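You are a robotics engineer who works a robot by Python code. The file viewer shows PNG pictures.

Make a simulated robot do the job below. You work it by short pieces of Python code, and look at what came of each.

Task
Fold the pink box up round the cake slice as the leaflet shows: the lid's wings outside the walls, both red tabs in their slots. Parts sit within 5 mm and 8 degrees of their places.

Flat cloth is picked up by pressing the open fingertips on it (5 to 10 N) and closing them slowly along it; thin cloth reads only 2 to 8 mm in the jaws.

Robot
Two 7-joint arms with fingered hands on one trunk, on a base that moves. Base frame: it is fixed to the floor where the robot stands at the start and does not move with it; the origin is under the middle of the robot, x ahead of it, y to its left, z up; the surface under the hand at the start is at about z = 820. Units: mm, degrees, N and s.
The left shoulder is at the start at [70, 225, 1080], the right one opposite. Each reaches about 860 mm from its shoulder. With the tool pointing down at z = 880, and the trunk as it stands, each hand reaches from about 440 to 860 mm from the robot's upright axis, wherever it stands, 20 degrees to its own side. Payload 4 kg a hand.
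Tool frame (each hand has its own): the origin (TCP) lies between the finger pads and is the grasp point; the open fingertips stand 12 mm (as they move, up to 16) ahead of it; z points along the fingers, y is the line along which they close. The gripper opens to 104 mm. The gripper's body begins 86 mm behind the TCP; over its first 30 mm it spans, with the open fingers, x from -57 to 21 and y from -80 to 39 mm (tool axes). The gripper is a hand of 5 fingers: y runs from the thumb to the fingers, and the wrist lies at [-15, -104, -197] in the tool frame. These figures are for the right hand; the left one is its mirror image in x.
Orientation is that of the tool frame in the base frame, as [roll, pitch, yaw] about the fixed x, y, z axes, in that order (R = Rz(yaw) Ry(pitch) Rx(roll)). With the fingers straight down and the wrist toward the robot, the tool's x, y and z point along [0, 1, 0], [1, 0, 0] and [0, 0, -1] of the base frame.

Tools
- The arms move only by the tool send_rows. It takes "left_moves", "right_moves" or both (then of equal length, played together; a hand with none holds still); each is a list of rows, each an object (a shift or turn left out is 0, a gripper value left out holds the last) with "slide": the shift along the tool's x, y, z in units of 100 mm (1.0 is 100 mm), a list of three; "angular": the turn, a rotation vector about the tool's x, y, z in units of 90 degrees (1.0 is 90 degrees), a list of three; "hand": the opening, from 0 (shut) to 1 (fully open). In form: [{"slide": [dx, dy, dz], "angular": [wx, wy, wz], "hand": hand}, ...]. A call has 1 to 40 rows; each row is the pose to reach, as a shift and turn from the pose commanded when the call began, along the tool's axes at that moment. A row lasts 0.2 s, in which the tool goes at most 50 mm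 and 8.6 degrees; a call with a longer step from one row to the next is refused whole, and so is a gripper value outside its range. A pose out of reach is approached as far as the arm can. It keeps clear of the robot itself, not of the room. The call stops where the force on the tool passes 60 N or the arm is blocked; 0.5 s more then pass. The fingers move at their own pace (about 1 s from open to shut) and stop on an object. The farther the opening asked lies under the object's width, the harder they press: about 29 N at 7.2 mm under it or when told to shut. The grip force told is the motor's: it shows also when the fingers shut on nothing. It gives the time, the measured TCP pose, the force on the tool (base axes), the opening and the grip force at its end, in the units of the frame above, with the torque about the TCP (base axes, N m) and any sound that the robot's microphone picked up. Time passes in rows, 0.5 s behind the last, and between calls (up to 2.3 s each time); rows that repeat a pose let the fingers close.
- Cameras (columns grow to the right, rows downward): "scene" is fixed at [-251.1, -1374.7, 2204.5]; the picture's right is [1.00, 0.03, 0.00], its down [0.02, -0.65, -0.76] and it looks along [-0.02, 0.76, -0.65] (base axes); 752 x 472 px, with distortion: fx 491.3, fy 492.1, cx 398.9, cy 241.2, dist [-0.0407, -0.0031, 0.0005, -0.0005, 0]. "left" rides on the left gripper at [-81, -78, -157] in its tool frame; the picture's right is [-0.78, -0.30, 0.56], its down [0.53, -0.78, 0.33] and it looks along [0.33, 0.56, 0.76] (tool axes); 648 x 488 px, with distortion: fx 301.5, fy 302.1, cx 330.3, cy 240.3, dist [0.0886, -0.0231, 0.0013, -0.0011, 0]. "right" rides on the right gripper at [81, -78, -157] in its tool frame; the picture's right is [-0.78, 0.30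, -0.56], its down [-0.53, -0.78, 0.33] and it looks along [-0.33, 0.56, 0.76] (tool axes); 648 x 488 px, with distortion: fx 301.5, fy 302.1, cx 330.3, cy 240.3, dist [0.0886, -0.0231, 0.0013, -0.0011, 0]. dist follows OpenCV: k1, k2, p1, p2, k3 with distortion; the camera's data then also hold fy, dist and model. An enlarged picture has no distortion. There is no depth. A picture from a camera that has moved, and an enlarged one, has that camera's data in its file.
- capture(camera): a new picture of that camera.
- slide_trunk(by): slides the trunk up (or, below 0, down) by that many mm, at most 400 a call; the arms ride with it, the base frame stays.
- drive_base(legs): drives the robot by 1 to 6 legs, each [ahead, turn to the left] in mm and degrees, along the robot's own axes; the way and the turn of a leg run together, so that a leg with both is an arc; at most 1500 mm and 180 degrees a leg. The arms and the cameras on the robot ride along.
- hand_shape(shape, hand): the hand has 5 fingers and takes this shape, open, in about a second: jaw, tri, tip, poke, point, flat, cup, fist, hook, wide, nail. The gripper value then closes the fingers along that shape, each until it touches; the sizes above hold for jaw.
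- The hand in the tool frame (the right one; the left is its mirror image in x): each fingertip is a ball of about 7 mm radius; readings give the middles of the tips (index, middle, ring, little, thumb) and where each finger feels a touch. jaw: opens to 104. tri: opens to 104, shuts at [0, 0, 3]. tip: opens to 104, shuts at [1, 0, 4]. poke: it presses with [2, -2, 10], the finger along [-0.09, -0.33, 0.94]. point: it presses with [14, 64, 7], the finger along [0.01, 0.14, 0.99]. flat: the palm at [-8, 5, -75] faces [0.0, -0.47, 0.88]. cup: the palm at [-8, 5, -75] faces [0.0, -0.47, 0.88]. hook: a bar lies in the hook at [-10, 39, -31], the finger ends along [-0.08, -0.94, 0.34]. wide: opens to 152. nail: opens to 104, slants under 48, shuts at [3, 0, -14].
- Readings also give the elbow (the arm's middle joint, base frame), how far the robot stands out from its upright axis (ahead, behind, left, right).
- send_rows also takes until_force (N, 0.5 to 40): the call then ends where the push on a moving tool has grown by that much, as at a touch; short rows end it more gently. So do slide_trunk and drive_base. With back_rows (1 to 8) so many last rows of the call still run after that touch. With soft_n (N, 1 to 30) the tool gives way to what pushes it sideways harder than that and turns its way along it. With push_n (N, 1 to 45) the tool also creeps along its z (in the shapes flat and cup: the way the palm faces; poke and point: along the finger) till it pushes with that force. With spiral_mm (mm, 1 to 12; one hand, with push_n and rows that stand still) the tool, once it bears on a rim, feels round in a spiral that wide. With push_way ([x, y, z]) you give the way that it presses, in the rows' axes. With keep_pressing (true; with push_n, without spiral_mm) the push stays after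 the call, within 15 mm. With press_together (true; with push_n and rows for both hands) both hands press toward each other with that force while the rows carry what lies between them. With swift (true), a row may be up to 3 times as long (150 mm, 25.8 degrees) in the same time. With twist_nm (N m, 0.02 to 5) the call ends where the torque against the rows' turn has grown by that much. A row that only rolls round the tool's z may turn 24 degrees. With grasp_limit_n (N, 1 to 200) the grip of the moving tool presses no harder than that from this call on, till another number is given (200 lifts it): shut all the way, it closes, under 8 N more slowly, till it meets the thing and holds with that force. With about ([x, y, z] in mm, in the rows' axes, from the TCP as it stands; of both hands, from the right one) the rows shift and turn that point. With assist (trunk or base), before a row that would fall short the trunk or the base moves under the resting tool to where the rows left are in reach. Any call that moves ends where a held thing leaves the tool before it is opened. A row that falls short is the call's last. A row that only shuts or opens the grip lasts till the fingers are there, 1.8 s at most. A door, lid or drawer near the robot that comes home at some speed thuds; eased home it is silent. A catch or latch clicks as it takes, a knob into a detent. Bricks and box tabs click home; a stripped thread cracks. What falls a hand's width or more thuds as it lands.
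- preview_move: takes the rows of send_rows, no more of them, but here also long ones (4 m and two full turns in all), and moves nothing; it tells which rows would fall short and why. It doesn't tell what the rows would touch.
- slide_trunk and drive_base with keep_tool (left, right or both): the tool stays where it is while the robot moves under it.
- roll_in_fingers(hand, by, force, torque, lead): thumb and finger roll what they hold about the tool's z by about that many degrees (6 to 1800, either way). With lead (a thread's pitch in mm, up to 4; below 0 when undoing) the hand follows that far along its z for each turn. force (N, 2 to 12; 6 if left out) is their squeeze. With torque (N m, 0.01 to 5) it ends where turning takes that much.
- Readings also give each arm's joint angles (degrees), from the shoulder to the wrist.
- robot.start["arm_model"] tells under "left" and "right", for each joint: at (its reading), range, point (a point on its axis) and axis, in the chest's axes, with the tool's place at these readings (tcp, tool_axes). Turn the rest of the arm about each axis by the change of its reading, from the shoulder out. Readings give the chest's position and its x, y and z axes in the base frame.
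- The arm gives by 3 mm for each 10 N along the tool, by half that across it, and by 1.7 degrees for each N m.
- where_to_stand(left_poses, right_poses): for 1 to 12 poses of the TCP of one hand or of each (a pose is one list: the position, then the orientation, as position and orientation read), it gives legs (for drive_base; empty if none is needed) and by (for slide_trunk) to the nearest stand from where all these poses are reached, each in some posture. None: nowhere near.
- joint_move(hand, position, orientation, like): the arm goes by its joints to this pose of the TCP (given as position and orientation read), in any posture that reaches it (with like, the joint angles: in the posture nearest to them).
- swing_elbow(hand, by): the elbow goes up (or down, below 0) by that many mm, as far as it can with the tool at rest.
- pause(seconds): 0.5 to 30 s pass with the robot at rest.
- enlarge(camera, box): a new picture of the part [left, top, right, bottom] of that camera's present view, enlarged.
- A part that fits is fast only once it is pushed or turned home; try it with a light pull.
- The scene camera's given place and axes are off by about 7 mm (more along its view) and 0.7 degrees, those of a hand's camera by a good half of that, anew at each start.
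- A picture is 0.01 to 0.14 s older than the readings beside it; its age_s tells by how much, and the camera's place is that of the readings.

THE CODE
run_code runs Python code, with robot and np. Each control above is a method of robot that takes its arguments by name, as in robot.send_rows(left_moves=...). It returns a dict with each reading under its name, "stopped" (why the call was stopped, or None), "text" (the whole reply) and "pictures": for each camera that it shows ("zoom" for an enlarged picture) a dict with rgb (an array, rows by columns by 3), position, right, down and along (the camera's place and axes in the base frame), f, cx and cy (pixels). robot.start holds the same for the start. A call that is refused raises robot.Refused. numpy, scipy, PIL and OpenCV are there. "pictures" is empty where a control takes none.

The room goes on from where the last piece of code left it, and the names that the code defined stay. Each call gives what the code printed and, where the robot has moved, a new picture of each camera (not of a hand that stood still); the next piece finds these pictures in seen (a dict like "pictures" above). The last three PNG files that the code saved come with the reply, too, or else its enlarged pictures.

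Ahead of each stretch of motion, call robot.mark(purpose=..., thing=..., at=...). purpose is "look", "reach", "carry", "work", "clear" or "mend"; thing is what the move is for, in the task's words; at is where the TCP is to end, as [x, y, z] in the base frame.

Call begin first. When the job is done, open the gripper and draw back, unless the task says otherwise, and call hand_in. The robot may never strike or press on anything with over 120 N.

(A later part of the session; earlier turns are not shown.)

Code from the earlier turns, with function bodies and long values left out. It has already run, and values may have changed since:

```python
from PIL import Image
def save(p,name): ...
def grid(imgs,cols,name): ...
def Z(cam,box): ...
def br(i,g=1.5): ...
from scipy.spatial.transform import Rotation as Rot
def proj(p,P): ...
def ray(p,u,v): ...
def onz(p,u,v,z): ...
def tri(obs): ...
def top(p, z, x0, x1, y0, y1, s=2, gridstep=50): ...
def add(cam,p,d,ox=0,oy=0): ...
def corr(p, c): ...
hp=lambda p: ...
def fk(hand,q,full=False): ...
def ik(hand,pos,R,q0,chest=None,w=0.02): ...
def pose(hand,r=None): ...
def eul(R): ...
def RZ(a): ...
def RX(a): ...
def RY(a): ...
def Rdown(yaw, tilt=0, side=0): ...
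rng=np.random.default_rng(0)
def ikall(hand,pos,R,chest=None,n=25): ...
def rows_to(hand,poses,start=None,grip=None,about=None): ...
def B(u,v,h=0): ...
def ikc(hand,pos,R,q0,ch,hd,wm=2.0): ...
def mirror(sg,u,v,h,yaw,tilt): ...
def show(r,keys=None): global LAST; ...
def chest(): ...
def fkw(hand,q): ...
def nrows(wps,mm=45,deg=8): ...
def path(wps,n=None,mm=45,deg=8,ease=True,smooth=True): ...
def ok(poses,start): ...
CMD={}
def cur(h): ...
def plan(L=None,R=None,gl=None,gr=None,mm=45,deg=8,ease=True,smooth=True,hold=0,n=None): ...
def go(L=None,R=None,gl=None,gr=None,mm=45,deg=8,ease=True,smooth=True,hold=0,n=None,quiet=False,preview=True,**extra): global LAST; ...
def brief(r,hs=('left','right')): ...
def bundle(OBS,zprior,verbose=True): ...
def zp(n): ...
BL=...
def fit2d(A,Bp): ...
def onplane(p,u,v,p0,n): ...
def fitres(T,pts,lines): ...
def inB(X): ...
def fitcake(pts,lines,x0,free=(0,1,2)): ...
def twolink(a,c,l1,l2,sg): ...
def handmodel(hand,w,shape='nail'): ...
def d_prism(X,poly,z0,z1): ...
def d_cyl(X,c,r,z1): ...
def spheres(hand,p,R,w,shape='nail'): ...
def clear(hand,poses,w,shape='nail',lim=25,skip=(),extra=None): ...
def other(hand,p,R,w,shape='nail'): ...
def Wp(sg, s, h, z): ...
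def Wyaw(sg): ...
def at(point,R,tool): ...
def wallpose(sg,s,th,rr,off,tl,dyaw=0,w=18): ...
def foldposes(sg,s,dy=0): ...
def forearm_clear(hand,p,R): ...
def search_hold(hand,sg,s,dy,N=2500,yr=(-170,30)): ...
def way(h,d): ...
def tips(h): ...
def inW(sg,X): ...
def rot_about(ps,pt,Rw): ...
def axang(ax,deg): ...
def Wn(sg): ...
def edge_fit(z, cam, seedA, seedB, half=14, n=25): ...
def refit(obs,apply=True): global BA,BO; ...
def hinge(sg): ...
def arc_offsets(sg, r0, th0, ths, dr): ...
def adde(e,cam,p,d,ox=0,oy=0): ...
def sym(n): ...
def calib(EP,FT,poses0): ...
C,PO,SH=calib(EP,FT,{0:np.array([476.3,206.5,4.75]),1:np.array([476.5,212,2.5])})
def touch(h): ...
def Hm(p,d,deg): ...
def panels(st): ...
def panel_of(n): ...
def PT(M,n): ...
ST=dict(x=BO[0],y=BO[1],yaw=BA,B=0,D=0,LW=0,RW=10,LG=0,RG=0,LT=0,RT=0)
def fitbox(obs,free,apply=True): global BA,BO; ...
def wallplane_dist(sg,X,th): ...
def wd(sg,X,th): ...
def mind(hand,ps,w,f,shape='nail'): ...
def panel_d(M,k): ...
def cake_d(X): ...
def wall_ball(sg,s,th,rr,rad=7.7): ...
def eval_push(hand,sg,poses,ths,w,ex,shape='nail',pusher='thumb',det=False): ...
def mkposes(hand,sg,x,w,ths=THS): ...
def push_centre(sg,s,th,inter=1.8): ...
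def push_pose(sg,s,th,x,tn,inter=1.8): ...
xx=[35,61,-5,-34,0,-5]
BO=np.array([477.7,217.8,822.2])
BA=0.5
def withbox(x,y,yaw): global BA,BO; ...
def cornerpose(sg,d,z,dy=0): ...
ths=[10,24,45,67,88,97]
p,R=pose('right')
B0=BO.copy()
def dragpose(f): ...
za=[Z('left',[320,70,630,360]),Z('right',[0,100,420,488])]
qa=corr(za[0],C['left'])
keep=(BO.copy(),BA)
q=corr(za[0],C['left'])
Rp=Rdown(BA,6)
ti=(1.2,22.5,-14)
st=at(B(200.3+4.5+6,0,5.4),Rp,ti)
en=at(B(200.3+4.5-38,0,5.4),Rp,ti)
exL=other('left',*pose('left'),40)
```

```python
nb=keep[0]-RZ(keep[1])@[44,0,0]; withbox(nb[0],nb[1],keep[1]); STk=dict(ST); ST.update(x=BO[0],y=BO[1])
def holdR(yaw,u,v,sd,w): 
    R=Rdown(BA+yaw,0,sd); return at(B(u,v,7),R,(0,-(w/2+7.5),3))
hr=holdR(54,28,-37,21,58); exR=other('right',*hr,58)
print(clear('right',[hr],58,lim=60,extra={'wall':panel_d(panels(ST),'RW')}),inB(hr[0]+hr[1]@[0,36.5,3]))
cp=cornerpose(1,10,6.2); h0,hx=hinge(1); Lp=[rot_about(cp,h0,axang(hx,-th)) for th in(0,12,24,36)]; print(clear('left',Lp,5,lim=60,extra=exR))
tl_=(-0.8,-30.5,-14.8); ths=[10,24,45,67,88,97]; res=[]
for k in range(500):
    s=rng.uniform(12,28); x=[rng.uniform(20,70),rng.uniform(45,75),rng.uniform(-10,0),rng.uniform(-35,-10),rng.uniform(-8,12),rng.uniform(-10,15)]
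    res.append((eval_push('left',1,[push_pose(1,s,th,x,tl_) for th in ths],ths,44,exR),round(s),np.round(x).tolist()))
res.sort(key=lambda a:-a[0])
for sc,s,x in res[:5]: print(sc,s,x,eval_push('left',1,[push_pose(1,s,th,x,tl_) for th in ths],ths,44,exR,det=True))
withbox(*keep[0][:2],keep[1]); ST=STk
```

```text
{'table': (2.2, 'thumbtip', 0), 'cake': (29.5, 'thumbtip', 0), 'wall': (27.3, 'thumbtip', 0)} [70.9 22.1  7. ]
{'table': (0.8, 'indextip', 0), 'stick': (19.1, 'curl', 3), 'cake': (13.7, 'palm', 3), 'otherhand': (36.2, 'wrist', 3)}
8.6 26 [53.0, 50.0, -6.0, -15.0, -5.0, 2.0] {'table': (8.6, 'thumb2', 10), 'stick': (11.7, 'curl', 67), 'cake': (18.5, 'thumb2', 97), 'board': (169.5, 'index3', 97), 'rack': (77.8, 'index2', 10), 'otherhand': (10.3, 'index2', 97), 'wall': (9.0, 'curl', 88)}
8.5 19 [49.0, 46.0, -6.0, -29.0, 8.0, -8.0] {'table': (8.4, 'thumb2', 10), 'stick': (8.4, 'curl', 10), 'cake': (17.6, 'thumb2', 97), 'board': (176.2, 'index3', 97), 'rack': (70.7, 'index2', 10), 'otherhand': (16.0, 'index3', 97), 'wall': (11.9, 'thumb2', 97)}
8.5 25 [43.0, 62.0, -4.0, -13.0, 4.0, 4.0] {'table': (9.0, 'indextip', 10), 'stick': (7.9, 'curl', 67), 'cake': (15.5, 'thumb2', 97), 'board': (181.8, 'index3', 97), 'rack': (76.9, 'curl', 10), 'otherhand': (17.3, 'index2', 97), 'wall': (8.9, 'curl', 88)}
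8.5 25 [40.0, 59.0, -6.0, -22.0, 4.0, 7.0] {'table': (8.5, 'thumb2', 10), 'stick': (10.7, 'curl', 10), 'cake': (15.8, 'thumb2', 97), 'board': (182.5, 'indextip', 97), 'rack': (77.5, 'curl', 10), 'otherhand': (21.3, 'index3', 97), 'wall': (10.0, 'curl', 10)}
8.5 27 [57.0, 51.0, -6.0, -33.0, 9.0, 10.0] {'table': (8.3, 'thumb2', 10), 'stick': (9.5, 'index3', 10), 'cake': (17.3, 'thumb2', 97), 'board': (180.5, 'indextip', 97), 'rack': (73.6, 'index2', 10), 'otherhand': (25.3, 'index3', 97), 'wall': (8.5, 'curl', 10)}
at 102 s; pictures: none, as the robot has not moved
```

```python
CMD.pop('right',None); p,R=pose('right')
Rp=Rdown(BA,7); ti=(1.2,22.5,-14)
st=at(B(200.3+4.5+7,0,5.4+3),Rp,ti)
Rw=[(p+[6,2,18],R),(st[0]+[-20,-4,28],Rdown(BA+10,5)),st]
kw,Pp=plan(None,Rw,mm=35); print(clear('right',Pp['right'],[92,30,30],lim=40,extra=exL))
robot.mark(purpose='mend',thing='pink box, away from the red stick',at=st[0].round(1).tolist())
r=go(R=Rw,gr=[60,30,30],mm=35,quiet=True)
p,R=cur('right')
r=go(R=[(p-[0,0,2.5],R)],n=1,hold=2,preview=False,push_n=2,push_way=way('right',[0,0,-1]))
print([inB(t) for t in (tips('right')[0],tips('right')[4])])
z=Z('right',[270,190,420,380]); Image.fromarray(br(z['rgb'],1.6)).save('a.png')
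```

```text
{'table': (3.6, 'indextip', 7), 'leaflet': (15.9, 'curl', 7)}
time: 106.5 | right_position: [661.6, 213.7, 816.5] | right_orientation: [-172.8, 0.2, 91.0] | right_wrist_force: [0.3, -0.4, 2.1] | right_mean force: [0.38, -0.64, 3.4] | right_torque: [0.02, -0.05, 0.0] | right_grip_width: 29.7 | right_grip_force: 0.0 | right_fingertips: [[1.5, 22.3, -14.1], [-9.2, -3.7, -46.9], [-25.4, -7.0, -56.0], [-37.4, -7.7, -62.0], [1.4, -22.8, -15.4]] | right_touch: [[5.3, 26.4, -6.3], -, -, -, -] | right_joint angles: [64.5, 7.4, -76.3, 58.8, 37.5, -68.8, 59.9] | right joints allow a turn about the tool's z of: [50.0, -70.0]
[array([210. ,  -0.3,   5.5]), array([165.4,  -0.4,  12.4])]
at 107 s; pictures: scene, right, a.png
```

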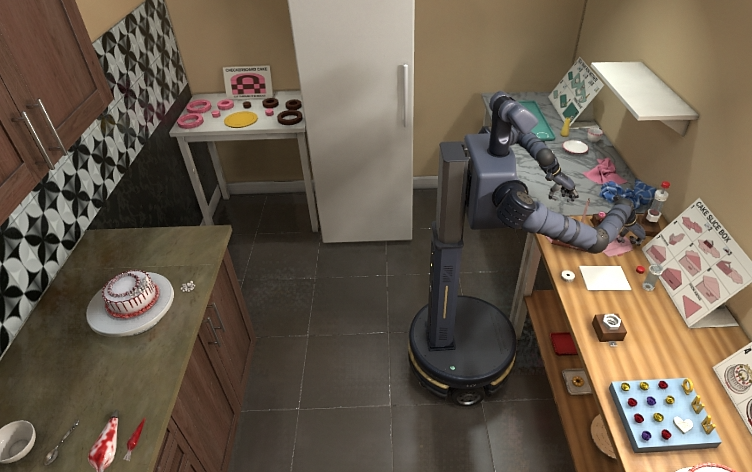

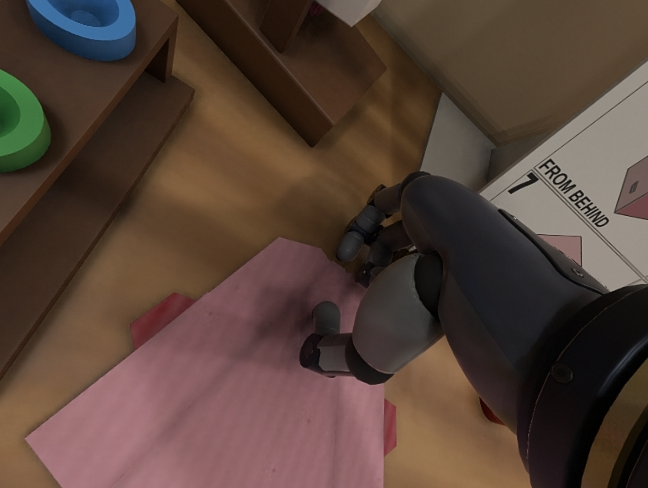

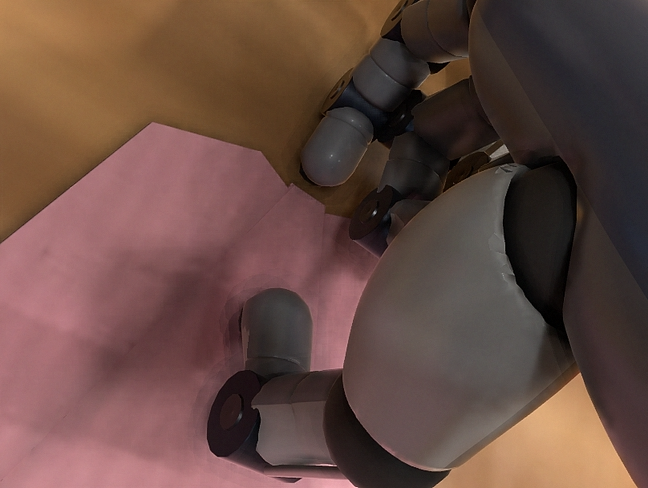

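```python
p,R=pose('right'); CMD.pop('right',None); d=RZ(BA)@np.array([-49.5,0,0])
robot.mark(purpose='mend',thing='pink box, away from the red stick',at=(p+d).round(1).tolist())
r=go(R=[(p+d,R)],n=8,hold=1,push_n=2,push_way=way('right',[0,0,-1]))
za=[Z('left',[340,70,648,400]),Z('right',[0,200,420,488])]; grid([br(z['rgb'],1.3) for z in za],2,'a.png')
```

```text
time: 108.6 | right_position: [611.7, 213.2, 816.9] | right_orientation: [-172.8, 0.2, 91.0] | right_wrist_force: [1.2, 0.6, 2.3] | right_torque: [0.01, -0.05, -0.03] | right_grip_width: 29.7 | right_grip_force: 0.0 | right_fingertips: [[2.0, 22.7, -13.0], [-9.2, -3.7, -46.9], [-25.4, -7.0, -56.0], [-37.4, -7.7, -62.0], [1.4, -22.8, -15.4]] | right_touch: [[3.9, 26.4, -7.2], -, -, -, -] | right_joint angles: [61.4, 12.5, -76.9, 74.1, 34.0, -75.6, 67.3] | right joints allow a turn about the tool's z of: [70.0, -100.0]
at 109 s; pictures: scene, right, a.png
```

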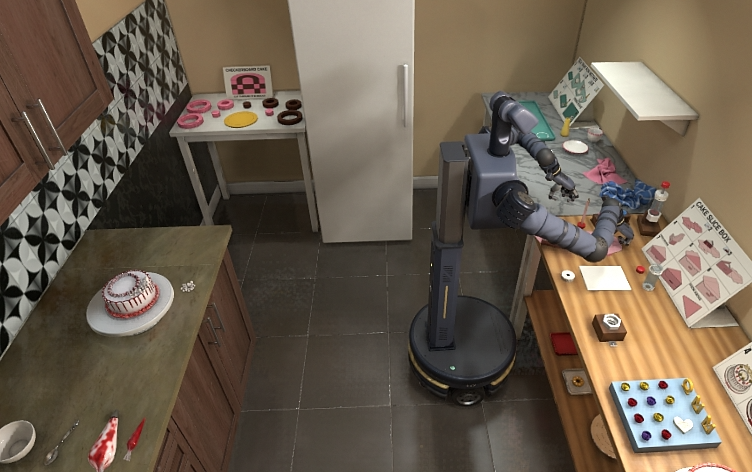

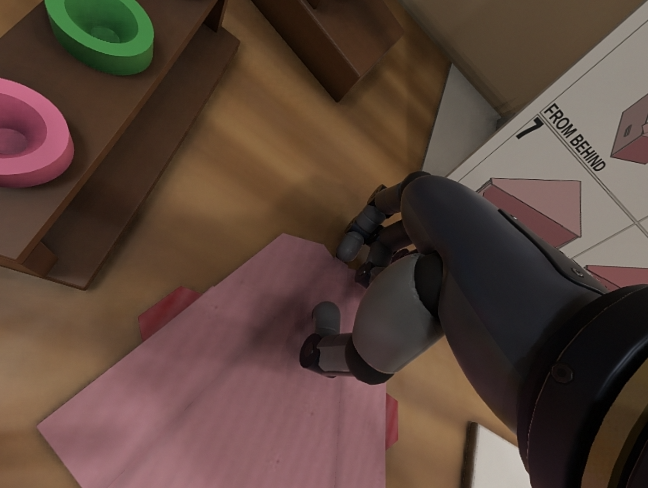

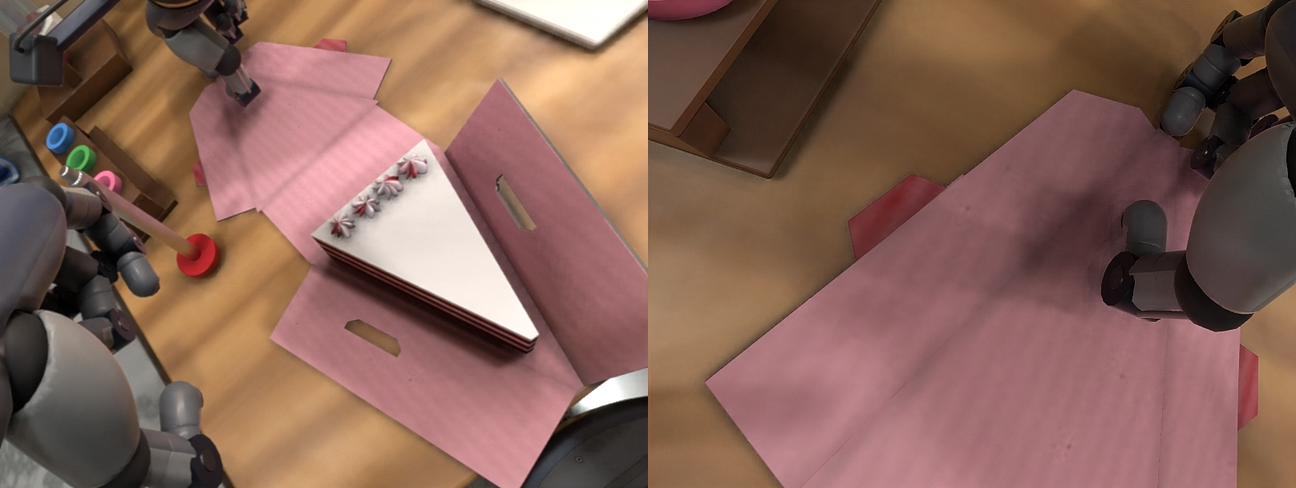

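```python
ST['x']-=44
fitbox([(za[0],'left',dict(LWbo=(270,338),RWbo=(498,80),LGbo=(218,221),LidL=(257,211),LS1=(344,326),LS6=(398,357),RGbo=(391,58),LidR=(378,102),RGfo=(260,42)),0,0),
 (za[1],'right',dict(LGbo=(705,383),LGfo=(1074,89),LT2=(848,221),LT3=(913,175),RT2=(1258,415)),648,0)],['x','y','yaw','RW'])
qa=corr(za[0],C['left']); print('cake',inB(onz(qa,424,139,864.5)),inB(onz(qa,311,236,864.5)),inB(onz(qa,535,338,864.5)))
CMD.pop('right',None); p,R=pose('right')
hr=holdR(54,28,-37,21,58); exR=other('right',*hr,58)
Rw=[(p+[7,0,6],R),(p+[-10,-8,40],Rdown(BA+12,4,4)),(hr[0]+[15,-3,40],Rdown(BA+48,0,18)),(hr[0]+[0,0,5],hr[1])]
cp=cornerpose(1,10,6.2)
Lw=[(cp[0]+[-8,2,60],cp[1]@RZ(-4)),(cp[0]+[0,0,4],cp[1])]
kw,Pp=plan(Lw,Rw,mm=35); exW={'wall':panel_d(panels(ST),'RW')}
print(clear('right',Pp['right'],[30,58,58],lim=40,extra=exW),clear('left',Pp['left'],40,lim=40),min(clear('right',[b],58,lim=500,extra=other('left',*a,40))['otherhand'][0] for a,b in zip(Pp['left'],Pp['right'])))
```

```text
{'x': '429.8±0.2', 'y': '211.4±0.2', 'yaw': '0.7±0.1', 'RW': '58.0±0.5'} res [-0.8, -0.4, -0.1, -1.1, -1.1, -0.3, -0.0, -0.0, -0.3, 0.8, -1.0, -0.3, -0.0, -0.1, -0.1, -1.3, -0.8, -1.0, -0.1, 0.8, 0.0, 0.5, -0.4, 0.8, -0.5, 0.4, 0.2, 0.5]
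cake [ -7.8 -38.6  42.3] [-7.3 41.4 42.3] [-115.3    3.2   42.3]
{'table': (7.2, 'thumbtip', 10), 'cake': (29.5, 'thumbtip', 10), 'wall': (28.7, 'thumbtip', 10)} {'stick': (28.2, 'curl', 10), 'table': (4.8, 'indextip', 10), 'cake': (37.3, 'index3', 10)} 58.5
at 109 s; pictures: none, as the robot has not moved
```

```python
robot.mark(purpose='reach',thing='left side wall of the pink box',at=cp[0].round(1).tolist())
r=go(Lw,Rw,gl=40,gr=[30,58,58],mm=35,quiet=True)
print([inB(t) for t in (tips('right')[0],tips('right')[4])])
p,R=cur('right')
robot.mark(purpose='work',thing='hold the pink box down',at=(p-[0,0,5]).round(1).tolist())
r=go(R=[(p-[0,0,4],R)],n=2,hold=3,preview=False,push_n=12,push_way=way('right',[0,0,-1]),keep_pressing=True)
p,R=cur('left')
robot.mark(purpose='reach',thing='left side wall of the pink box',at=cp[0].round(1).tolist())
r=go(L=[(p-[0,0,3],R)],n=1,hold=3,preview=False,push_n=3,push_way=way('left',[0,0,-1]))
print('thumb',inW(1,tips('left')[4]),'index',inW(1,tips('left')[0]))
z=Z('left',[240,200,400,400]); Image.fromarray(br(z['rgb'],1.5)).save('a.png')
```

```text
[array([72.2, 19.9, 19.4]), array([ 30.1, -39.5,  19.7])]
time: 112.4 | right_position: [480.2, 203.4, 824.7] | right_orientation: [-180.0, -21.1, 144.8] | right_wrist_force: [-0.8, -2.3, 12.6] | right_mean force: [-0.21, -1.83, 11.33] | right_still pressing with: 12 | right_torque: [-0.22, 0.1, 0.07] | right_grip_width: 57.2 | right_grip_force: 0.0 | right_fingertips: [[-0.4, 35.9, -7.0], [-9.2, -3.7, -46.9], [-25.4, -7.0, -56.0], [-37.4, -7.7, -62.0], [1.6, -37.0, -7.6]] | right_touch: [[-4.4, 32.9, 0.4], -, -, -, [-2.4, -35.4, 1.4]] | right_joint angles: [52.6, 34.3, -73.5, 95.1, 75.5, -47.3, 8.2] | right joints allow a turn about the tool's z of: [180.0, -150.0]
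time: 113.7 | left_position: [401.0, 309.7, 811.7] | left_orientation: [179.4, 0.2, 66.8] | left_wrist_force: [1.1, -0.3, 4.1] | left_mean force: [0.78, 1.06, 4.68] | left_torque: [-0.05, -0.07, 0.02] | left_grip_width: 40.7 | left_grip_force: 0.0 | left_fingertips: [[-0.9, 26.8, -14.2], [9.2, -3.7, -46.8], [25.4, -7.2, -55.3], [37.7, -9.1, -62.0], [-0.5, -27.8, -15.2]] | left_touch: [[-4.6, 23.3, -6.8], -, -, -, -] | left_joint angles: [48.5, 49.5, -83.9, 126.1, 22.4, -61.6, 57.5] | left joints allow a turn about the tool's z of: [230.0, -60.0]
thumb [30.1 70.3  4.4] index [-8.4 31.5  4. ]
at 114 s; pictures: scene, right, left, a.png
```

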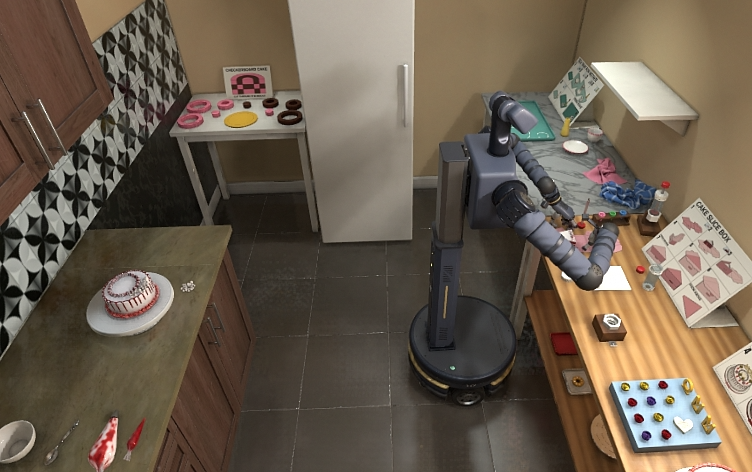

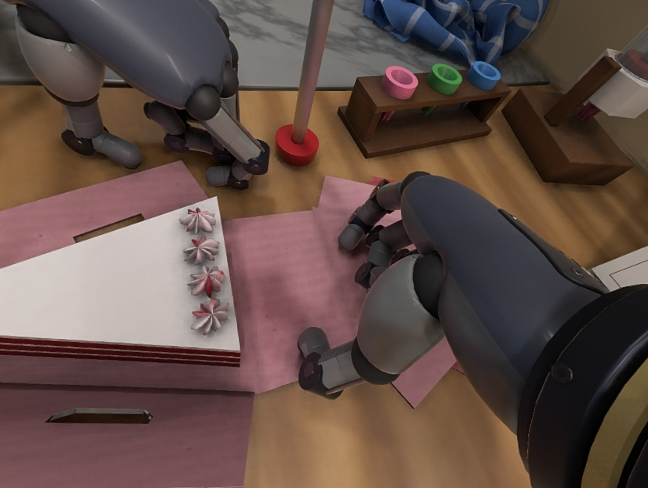

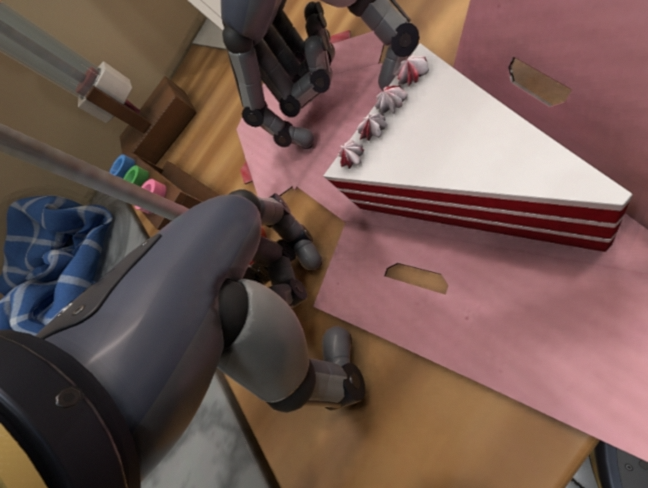

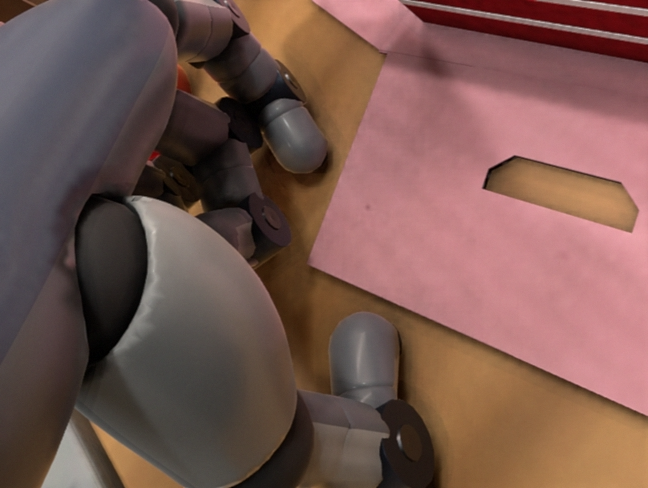

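```python
p,R=pose('left'); CMD.pop('left',None)
robot.mark(purpose='work',thing='left side wall of the pink box',at=p.round(1).tolist())
r=go(L=[(p,R@RX(-0.5))],n=1,hold=10,gl=0,preview=False,push_n=3,push_way=way('left',[0,0,-1]),grasp_limit_n=5)
print('thumb',inW(1,tips('left')[4]),'index',inW(1,tips('left')[0]))
z=Z('left',[270,225,390,345]); zr=Z('right',[100,110,280,230]); grid([br(z['rgb'],1.5),br(zr['rgb'],1.5)],2,'a.png')
```

```text
time: 116.4 | left_position: [400.9, 311.1, 812.8] | left_orientation: [179.3, 0.1, 66.8] | left_wrist_force: [-0.9, 3.2, 3.3] | left_mean force: [-0.14, 2.1, 2.83] | left_torque: [-0.07, 0.04, -0.08] | left_grip_width: 16.7 | left_grip_force: 4.6 | left_fingertips: [[-3.1, 14.1, -14.3], [9.5, -3.8, -56.7], [25.8, -4.8, -64.0], [37.3, -6.5, -68.8], [-0.7, -16.4, -15.2]] | left_touch: [[-6.6, 12.0, -7.0], -, -, -, [-6.7, -13.3, -8.3]] | left_joint angles: [48.3, 49.7, -83.9, 126.3, 22.2, -61.5, 57.4] | left joints allow a turn about the tool's z of: [230.0, -60.0]
thumb [21.8 63.5  5.6] index [ 1.8 40.3  5.1]
at 116 s; pictures: scene, left, a.png
```

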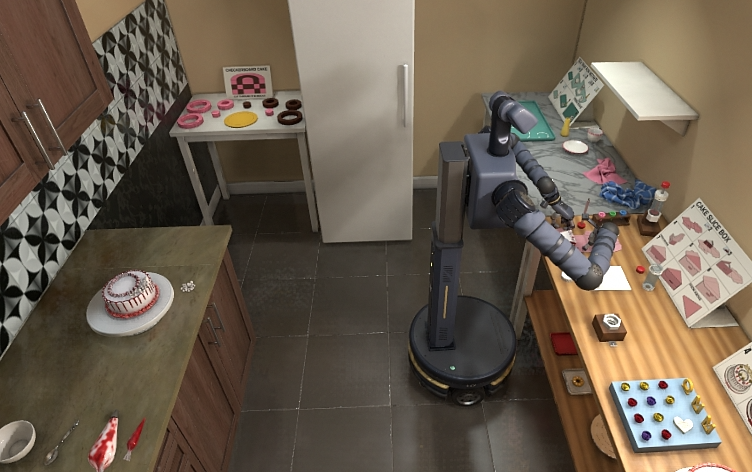

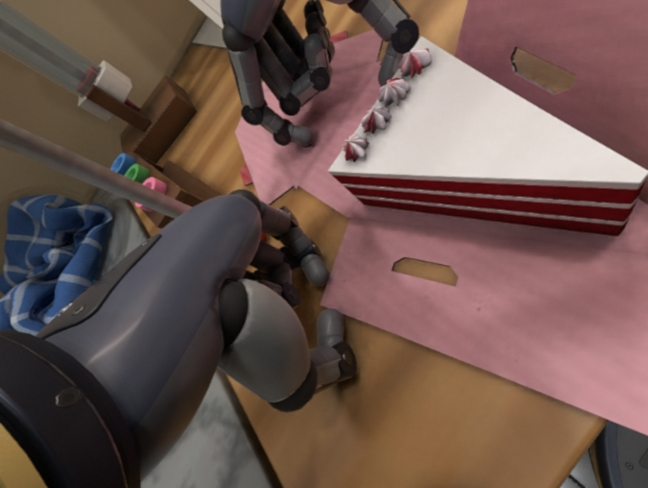

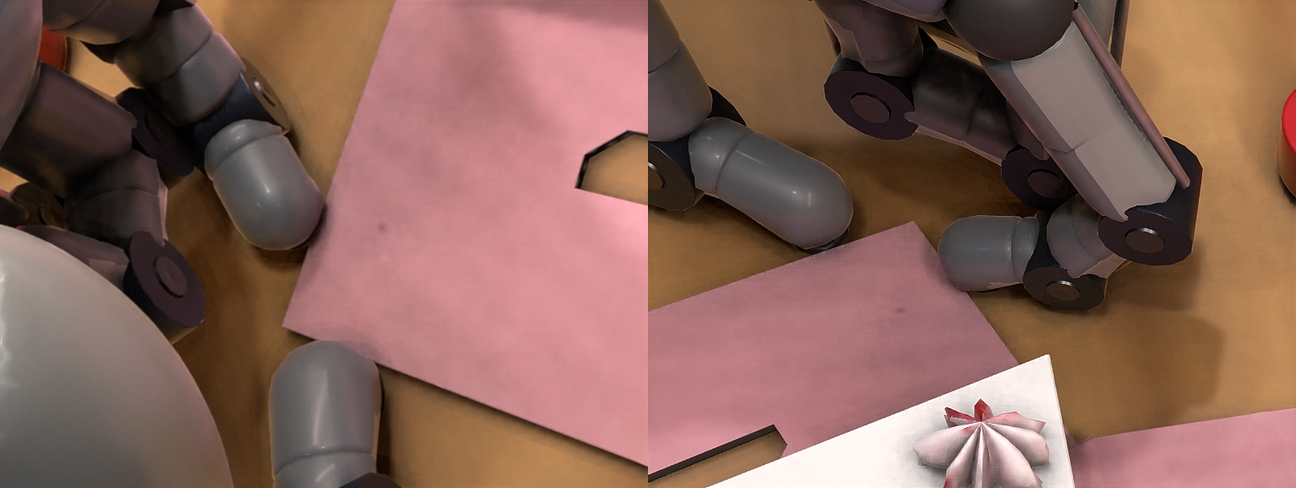

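```python
sl=seen['left']
fitbox([(z,'left',[('LWbo',(283,325)),('LS1',(580,189)),('LS3',(628,130)),('LWbo-LWbh',(396,0)),('LWbo-LWfo',(647,466))],0,0),(zr,'right',dict(LWbo=(915,221),LS1=(775,425)),648,0),(sl,'left',dict(LS6=(456,285),LGbo=(260,202),LidL=(296,186)),0,0)],['x','y','yaw'])
p,R=pose('left'); CMD.pop('left',None); h0,hx=hinge(1); exR=other('right',*pose('right'),58)
ws=[rot_about((p+[0,0,0.8],R),h0,axang(hx,-th)) for th in(4,8,14,22,30,38)]
print(ws[-1][0],clear('left',ws,10,lim=50,extra=exR))
robot.mark(purpose='work',thing='left side wall of the pink box',at=ws[-1][0].round(1).tolist())
r=go(L=ws[:3],n=4,hold=1,ease=False)
print(r['stopped'],'thumb',inW(1,tips('left')[4]),'index',inW(1,tips('left')[0]))
z=Z('left',[270,225,390,345]); zr=Z('right',[100,110,280,230]); grid([br(z['rgb'],1.5),br(zr['rgb'],1.5)],2,'a.png')
```

```text
{'x': '427.2±0.5', 'y': '209.0±0.3', 'yaw': '2.1±0.3'} res [0.0, -0.2, -0.5, -0.1, 0.2, 0.5, 1.3, 1.9, 1.0, 1.8, 0.0, 1.2, 3.3, 4.6, 0.2, 1.1, -0.1, -0.1]
[403.47495253 305.02647508 847.95856771] {'table': (3.8, 'indextip', 0), 'stick': (21.3, 'curl', 4), 'cake': (16.6, 'palm', 5), 'otherhand': (33.1, 'wrist', 5)}
time: 117.9 | left_position: [399.5, 311.6, 824.8] | left_orientation: [-170.2, -9.2, 66.0] | left_wrist_force: [-1.4, 4.8, -0.5] | left_torque: [-0.02, 0.0, -0.06] | left_grip_width: 15.3 | left_grip_force: 5.2 | left_fingertips: [[-3.9, 14.0, -13.6], [9.5, -3.8, -56.7], [25.8, -4.8, -64.0], [37.3, -6.5, -68.8], [-2.2, -15.9, -15.7]] | left_touch: [[-5.6, 9.4, -7.6], -, -, -, [-8.1, -11.8, -8.0]] | left_joint angles: [54.9, 41.0, -85.0, 124.4, 30.8, -80.4, 53.0] | left joints allow a turn about the tool's z of: [220.0, -110.0]
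None thumb [17.5 60.2 20.2] index [-1.9 38.6 12.9]
at 118 s; pictures: scene, left, a.png
```

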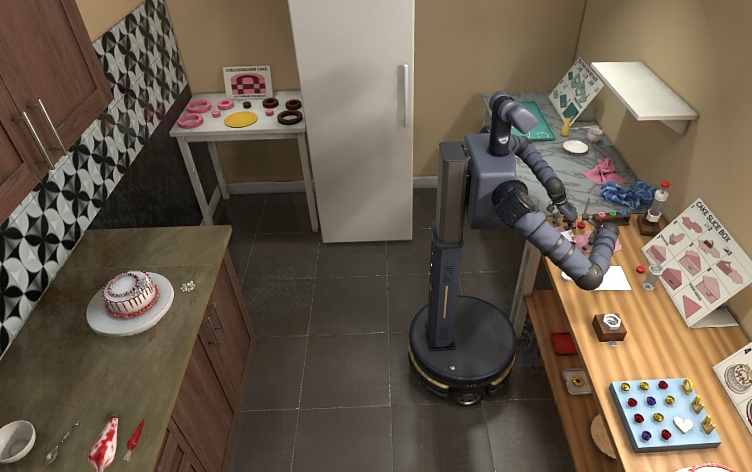

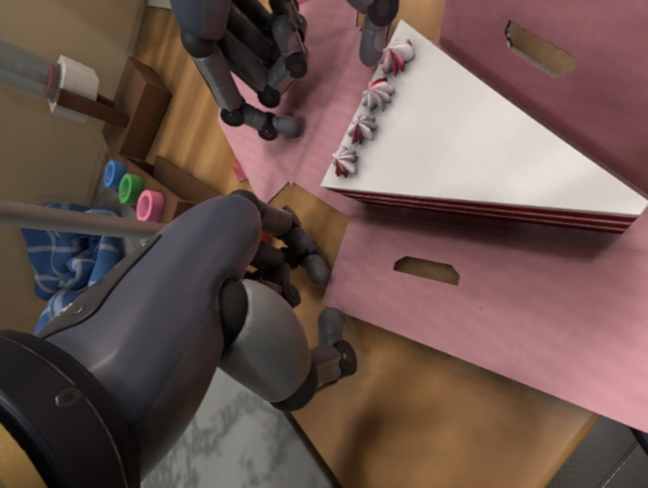

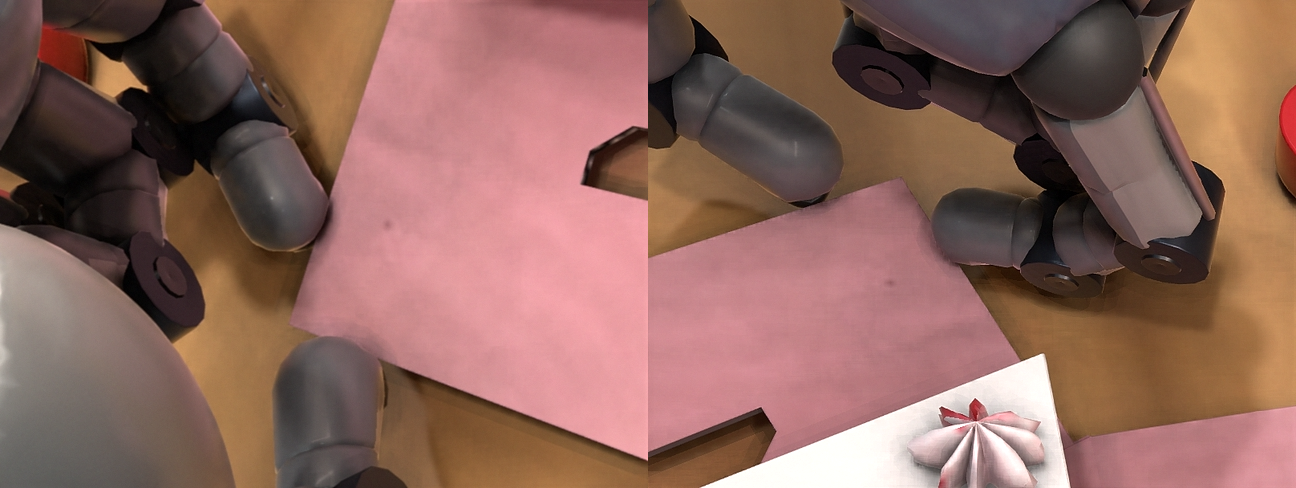

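```python
ST['LW']=13
fitbox([(z,'left',[('LWbo',(290,322)),('LS1',(583,185)),('LS3',(633,126)),('LWbo-LWbh',(395,0)),('LWbo-LWfo',(647,459))],0,0),(zr,'right',dict(LWbo=(903,179),LS1=(763,407)),648,0),(seen['left'],'left',dict(LS6=(459,284),LGbo=(261,202),LidL=(287,184)),0,0)],['x','y','yaw','LW'])
p,R=pose('left'); CMD.pop('left',None); h0,hx=hinge(1)
ws=[rot_about((p,R),h0,axang(hx,-th)) for th in(7,14,21,28)]
print(clear('left',ws,15,lim=50,extra=exR))
r=go(L=ws,n=5,hold=1,ease=False)
print(r['stopped'],'thumb',inW(1,tips('left')[4]),'index',inW(1,tips('left')[0]))
z=Z('left',[270,200,480,380]); zr=Z('right',[0,80,330,330]); grid([br(z['rgb'],1.5),br(zr['rgb'],1.5)],2,'a.png')
```

```text
{'x': '427.8±0.5', 'y': '208.3±0.4', 'yaw': '2.3±0.3', 'LW': '11.3±1.0'} res [-0.5, -0.4, -1.3, -0.4, -1.0, 0.0, -0.6, 1.7, -0.9, 1.8, -2.1, 0.7, 1.0, 3.6, 2.6, -0.2, 1.0, 0.1]
{'table': (12.9, 'index3', 0), 'stick': (21.8, 'curl', 2), 'cake': (14.5, 'palm', 3), 'otherhand': (18.7, 'wrist', 3)}
time: 119.4 | left_position: [403.5, 303.8, 850.7] | left_orientation: [-147.4, -27.8, 58.7] | left_wrist_force: [-1.0, 3.0, 0.6] | left_torque: [0.01, 0.04, -0.04] | left_grip_width: 12.5 | left_grip_force: 4.7 | left_fingertips: [[-2.6, 13.0, -12.8], [9.5, -3.8, -56.7], [25.8, -4.8, -64.0], [37.3, -6.5, -68.8], [-2.2, -15.9, -15.7]] | left_touch: [[-6.4, 8.9, -7.9], -, -, -, [-7.2, -12.4, -7.7]] | left_joint angles: [67.0, 20.7, -92.3, 110.1, 45.6, -107.1, 49.6] | left joints allow a turn about the tool's z of: [150.0, -100.0]
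None thumb [17.1 43.2 46.8] index [-2.7 29.4 30.6]
at 119 s; pictures: scene, left, a.png
```

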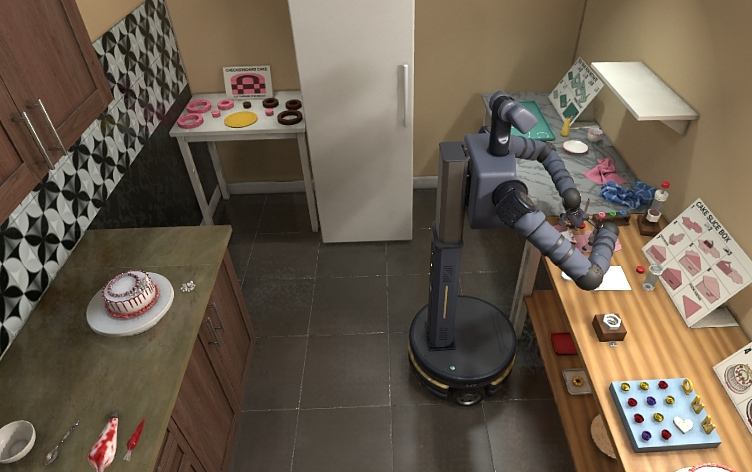

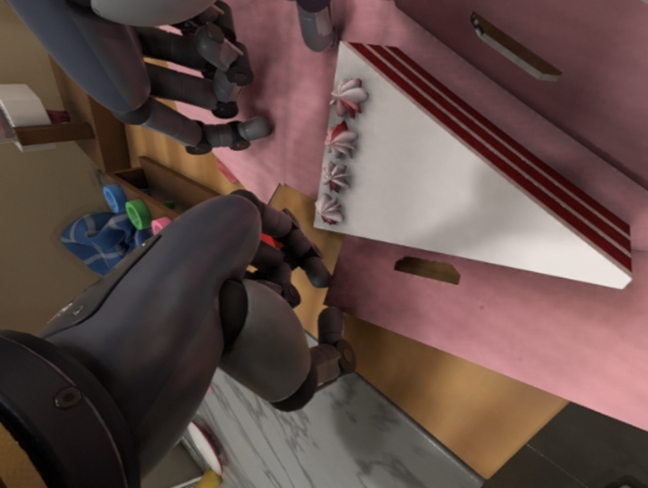

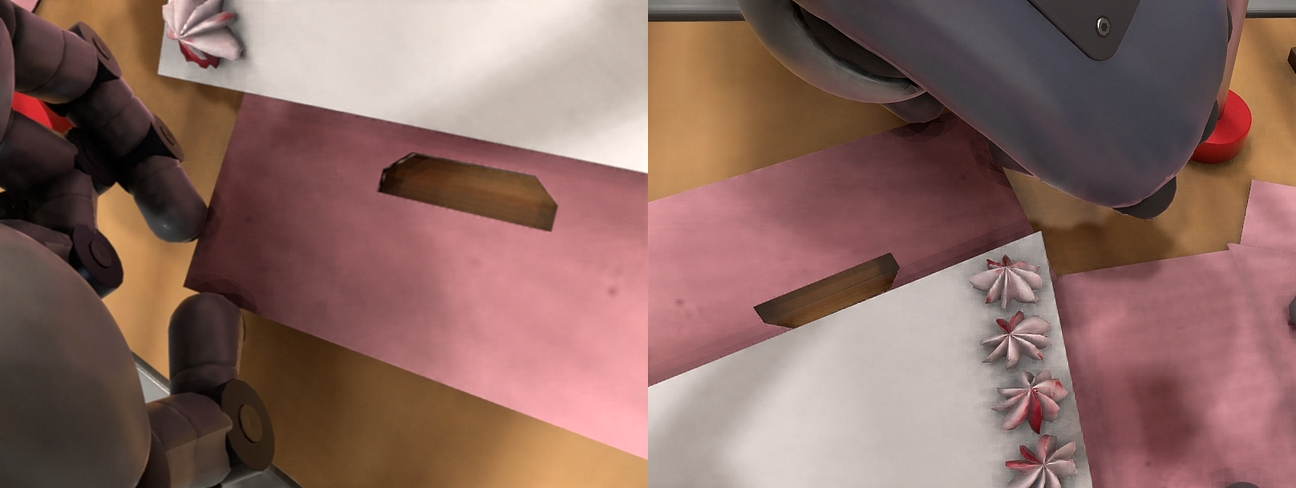

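```python
ST['LW']=40
fitbox([(z,'left',[('LWbo',(184,286)),('LS1',(378,190)),('LS6',(552,231)),('LS3',(412,153)),('LWbo-LWbh',(243,93)),('LWbo-LWfo',(647,461))],0,0),(zr,'right',dict(LS1=(890,253),LS6=(754,306),LidL=(1227,244),LGbo=(1252,180)),648,0)],['x','y','yaw','LW'])
exR=other('right',*pose('right'),58); ths=[13,24,45,67,88,97]; res=[]
for k in range(400):
    s=rng.uniform(14,26); x=[rng.uniform(30,60),rng.uniform(45,65),rng.uniform(-8,-3),rng.uniform(-30,-10),rng.uniform(-5,10),rng.uniform(-8,10)]
    d=eval_push('left',1,[push_pose(1,s,th,x,tl_) for th in ths],ths,44,exR,det=True)
    res.append((min(v[0]+(3 if k_ in('wall','table') else 0) for k_,v in d.items()),round(s),np.round(x).tolist(),d))
res.sort(key=lambda a:-a[0]); print(res[0]); _,sL,xL,_=res[0]
p,R=cur('left'); first=push_pose(1,sL,13,xL,tl_); pre=at(Wp(1,sL,73,18),first[1],tl_)
mid=((p+pre[0])/2+[0,0,6],Rot.from_matrix([R,pre[1]]).mean().as_matrix())
print(clear('left',path([(p,R),mid,pre],6),44,lim=30,extra={**exR,'wall':panel_d(panels({**ST,'LW':20}),'LW')}))
robot.mark(purpose='reach',thing='left side wall of the pink box',at=pre[0].round(1).tolist())
r=go(L=[(p,R)],n=1,gl=44,preview=False,quiet=True,grasp_limit_n=200)
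r=go(L=[mid,pre],mm=25,hold=1)
print('thumb',inW(1,tips('left')[4]),'index',inW(1,tips('left')[0]))
z=Z('left',[270,170,520,400]); zr=Z('right',[0,80,330,330]); grid([br(z['rgb'],1.5),br(zr['rgb'],1.5)],2,'a.png')
```

```text
{'x': '428.4±0.3', 'y': '208.8±0.3', 'yaw': '3.2±0.2', 'LW': '37.5±1.1'} res [0.4, 0.7, -1.2, 0.8, -1.5, 0.4, -1.2, 0.6, -0.2, 1.4, -0.5, 2.1, 0.5, 0.1, -0.2, 0.4, 0.5, 0.1]
(14.5, 23, [44.0, 47.0, -4.0, -20.0, -0.0, -4.0], {'table': (11.6, 'thumb2', 13), 'stick': (18.2, 'curl', 45), 'cake': (18.4, 'thumb2', 97), 'board': (169.2, 'index3', 97), 'rack': (85.0, 'curl', 13), 'otherhand': (15.3, 'index3', 97), 'wall': (11.5, 'curl', 13)})
{'table': (13.5, 'thumbtip', 5), 'stick': (21.7, 'curl', 1), 'cake': (19.5, 'palm', 0), 'wall': (12.0, 'thumbtip', 5)}
time: 123.8 | left_position: [406.7, 308.3, 828.8] | left_orientation: [174.5, -0.7, 68.2] | left_wrist_force: [0.3, -0.7, 0.3] | left_torque: [0.02, 0.04, -0.02] | left_grip_width: 43.6 | left_grip_force: 0.1 | left_fingertips: [[0.0, 29.4, -13.7], [8.6, -4.4, -46.9], [25.2, -7.0, -54.9], [35.9, -7.7, -62.3], [-1.4, -29.0, -15.9]] | left_joint angles: [51.3, 50.8, -87.6, 129.1, 15.4, -61.6, 64.1] | left joints allow a turn about the tool's z of: [50.0, -60.0]
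thumb [21.  69.3 19.6] index [-20.6  28.3  23.1]
at 124 s; pictures: scene, left, a.png
```

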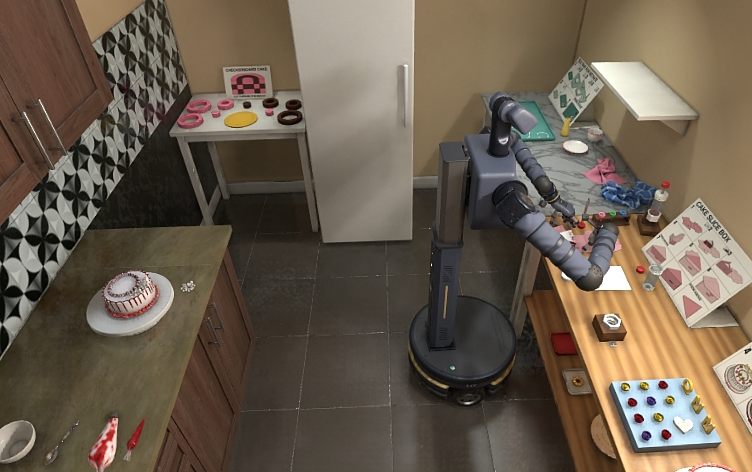

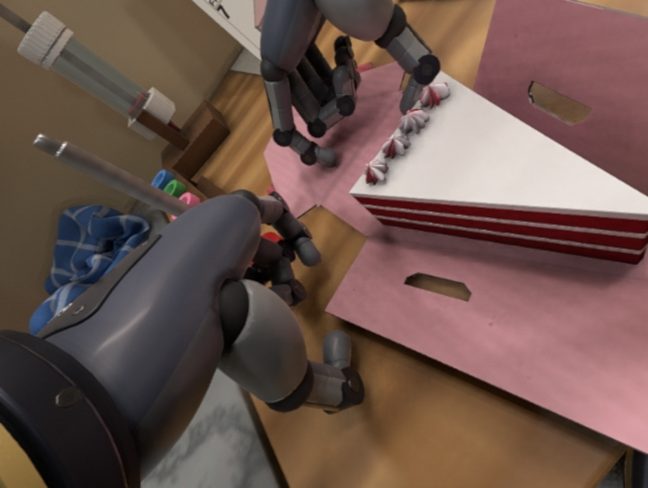

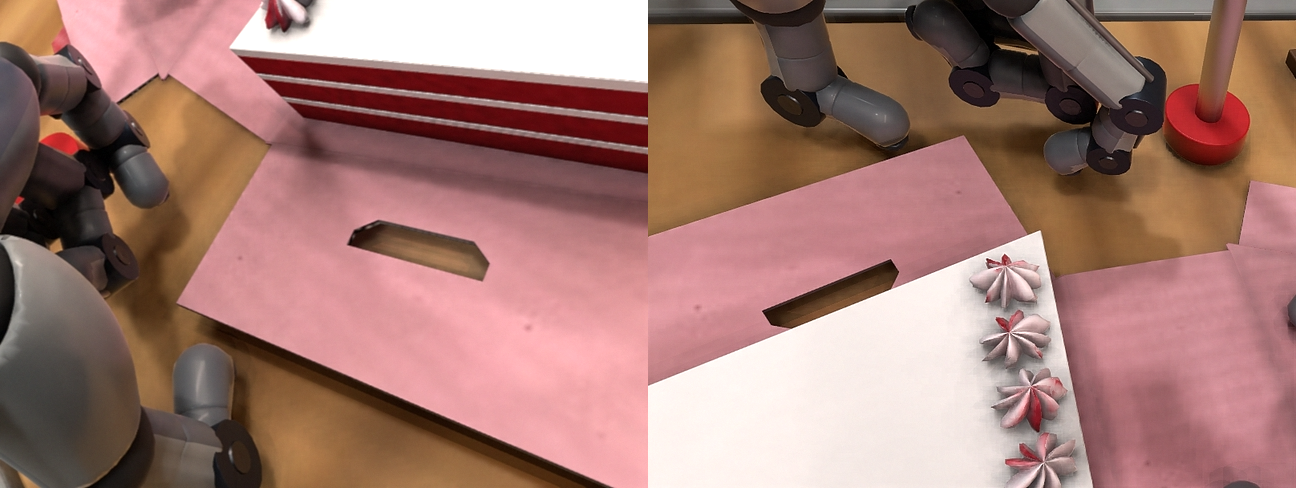

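```python
ST['LW']=12
fitbox([(z,'left',[('LWbo',(177,302)),('LS1',(347,244)),('LS6',(484,281)),('LS3',(380,220)),('LWbh',(270,144)),('LidL',(163,78)),('LWbo-LWfo',(595,487))],0,0),(zr,'right',dict(LWbo=(964,135),LS1=(892,259),LS6=(763,310),LidL=(1227,244),LGbo=(1251,181)),648,0)],['x','y','yaw','LW'])
tl_=(-1.0,-29.2,-15.6); err=pose('left')[0]-cur('left')[0]; print(err)
th0=ST['LW']; ths=[th0,th0+6,24,34,45,56,67,78,88,96]
ws=[push_pose(1,sL,th,xL,tl_,1.8 if th<50 else 1.2) for th in ths]
a0=at(push_centre(1,sL,th0,-4),ws[0][1],tl_); print(inW(1,push_centre(1,sL,th0,-4)),eval_push('left',1,ws,ths,44,exR,det=True))
robot.mark(purpose='work',thing='left side wall of the pink box',at=ws[-1][0].round(1).tolist())
r=go(L=[a0]+ws[:4],mm=7,deg=4)
print('thumb',inW(1,tips('left')[4]))
if r['left_touch'] and r['left_touch'][4]:
    r=go(L=ws[4:],mm=9,deg=4,hold=2); print('thumb',inW(1,tips('left')[4]))
z=Z('left',[200,150,648,488]); zr=Z('right',[0,80,330,420]); grid([br(z['rgb'],1.5),br(zr['rgb'],1.5)],2,'a.png')
```

```text
{'x': '427.1±0.4', 'y': '209.5±0.3', 'yaw': '3.1±0.2', 'LW': '18.2±0.7'} res [-1.7, 0.0, -0.5, 0.7, -0.4, 0.7, -0.6, 0.9, 0.5, 1.4, -0.6, 1.6, 0.2, 0.2, -0.0, 1.5, -0.3, 2.1, 0.5, 1.1, 0.2, 1.2, 1.1]
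[ 2.32332349 -1.37622324  0.41445142]
[23.  65.9 14.3] {'table': (15.2, 'thumb2', np.float64(18.240520832320378)), 'stick': (19.7, 'curl', 56), 'cake': (20.5, 'thumb2', 96), 'board': (170.4, 'index3', 96), 'rack': (87.8, 'curl', np.float64(18.240520832320378)), 'otherhand': (18.6, 'index3', 96), 'wall': (10.3, 'curl', 78)}
time: 125.6 | left_position: [413.3, 291.9, 839.1] | left_orientation: [169.6, -1.8, 68.8] | left_wrist_force: [0.0, 1.6, -0.7] | left_torque: [0.0, -0.02, 0.0] | left_grip_width: 44.8 | left_grip_force: 0.0 | left_fingertips: [[0.0, 29.4, -13.7], [8.6, -4.4, -46.9], [25.2, -7.0, -54.9], [35.9, -7.7, -62.3], [-1.6, -30.1, -15.3]] | left_touch: [-, -, -, -, [-4.7, -25.5, -18.4]] | left_joint angles: [49.4, 48.4, -86.6, 130.3, 8.6, -64.0, 66.4] | left joints allow a turn about the tool's z of: [60.0, -60.0]
thumb [22.8 51.4 26.5]
time: 127.9 | left_position: [435.3, 246.7, 865.2] | left_orientation: [160.4, -3.8, 72.1] | left_wrist_force: [-1.6, 1.0, -1.0] | left_mean force: [-0.33, 1.43, -0.6] | left_torque: [-0.01, 0.05, -0.03] | left_grip_width: 44.6 | left_grip_force: 0.1 | left_fingertips: [[0.0, 29.4, -13.7], [8.6, -4.4, -46.9], [25.2, -7.0, -54.9], [35.9, -7.7, -62.3], [-1.6, -30.1, -15.3]] | left_touch: [-, -, -, -, [-6.8, -26.2, -8.2]] | left_joint angles: [47.5, 38.7, -86.4, 129.1, -4.1, -72.8, 70.7] | left joints allow a turn about the tool's z of: [80.0, -80.0]
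thumb [23.   0.5 47.2]
at 128 s; pictures: scene, left, a.png
```

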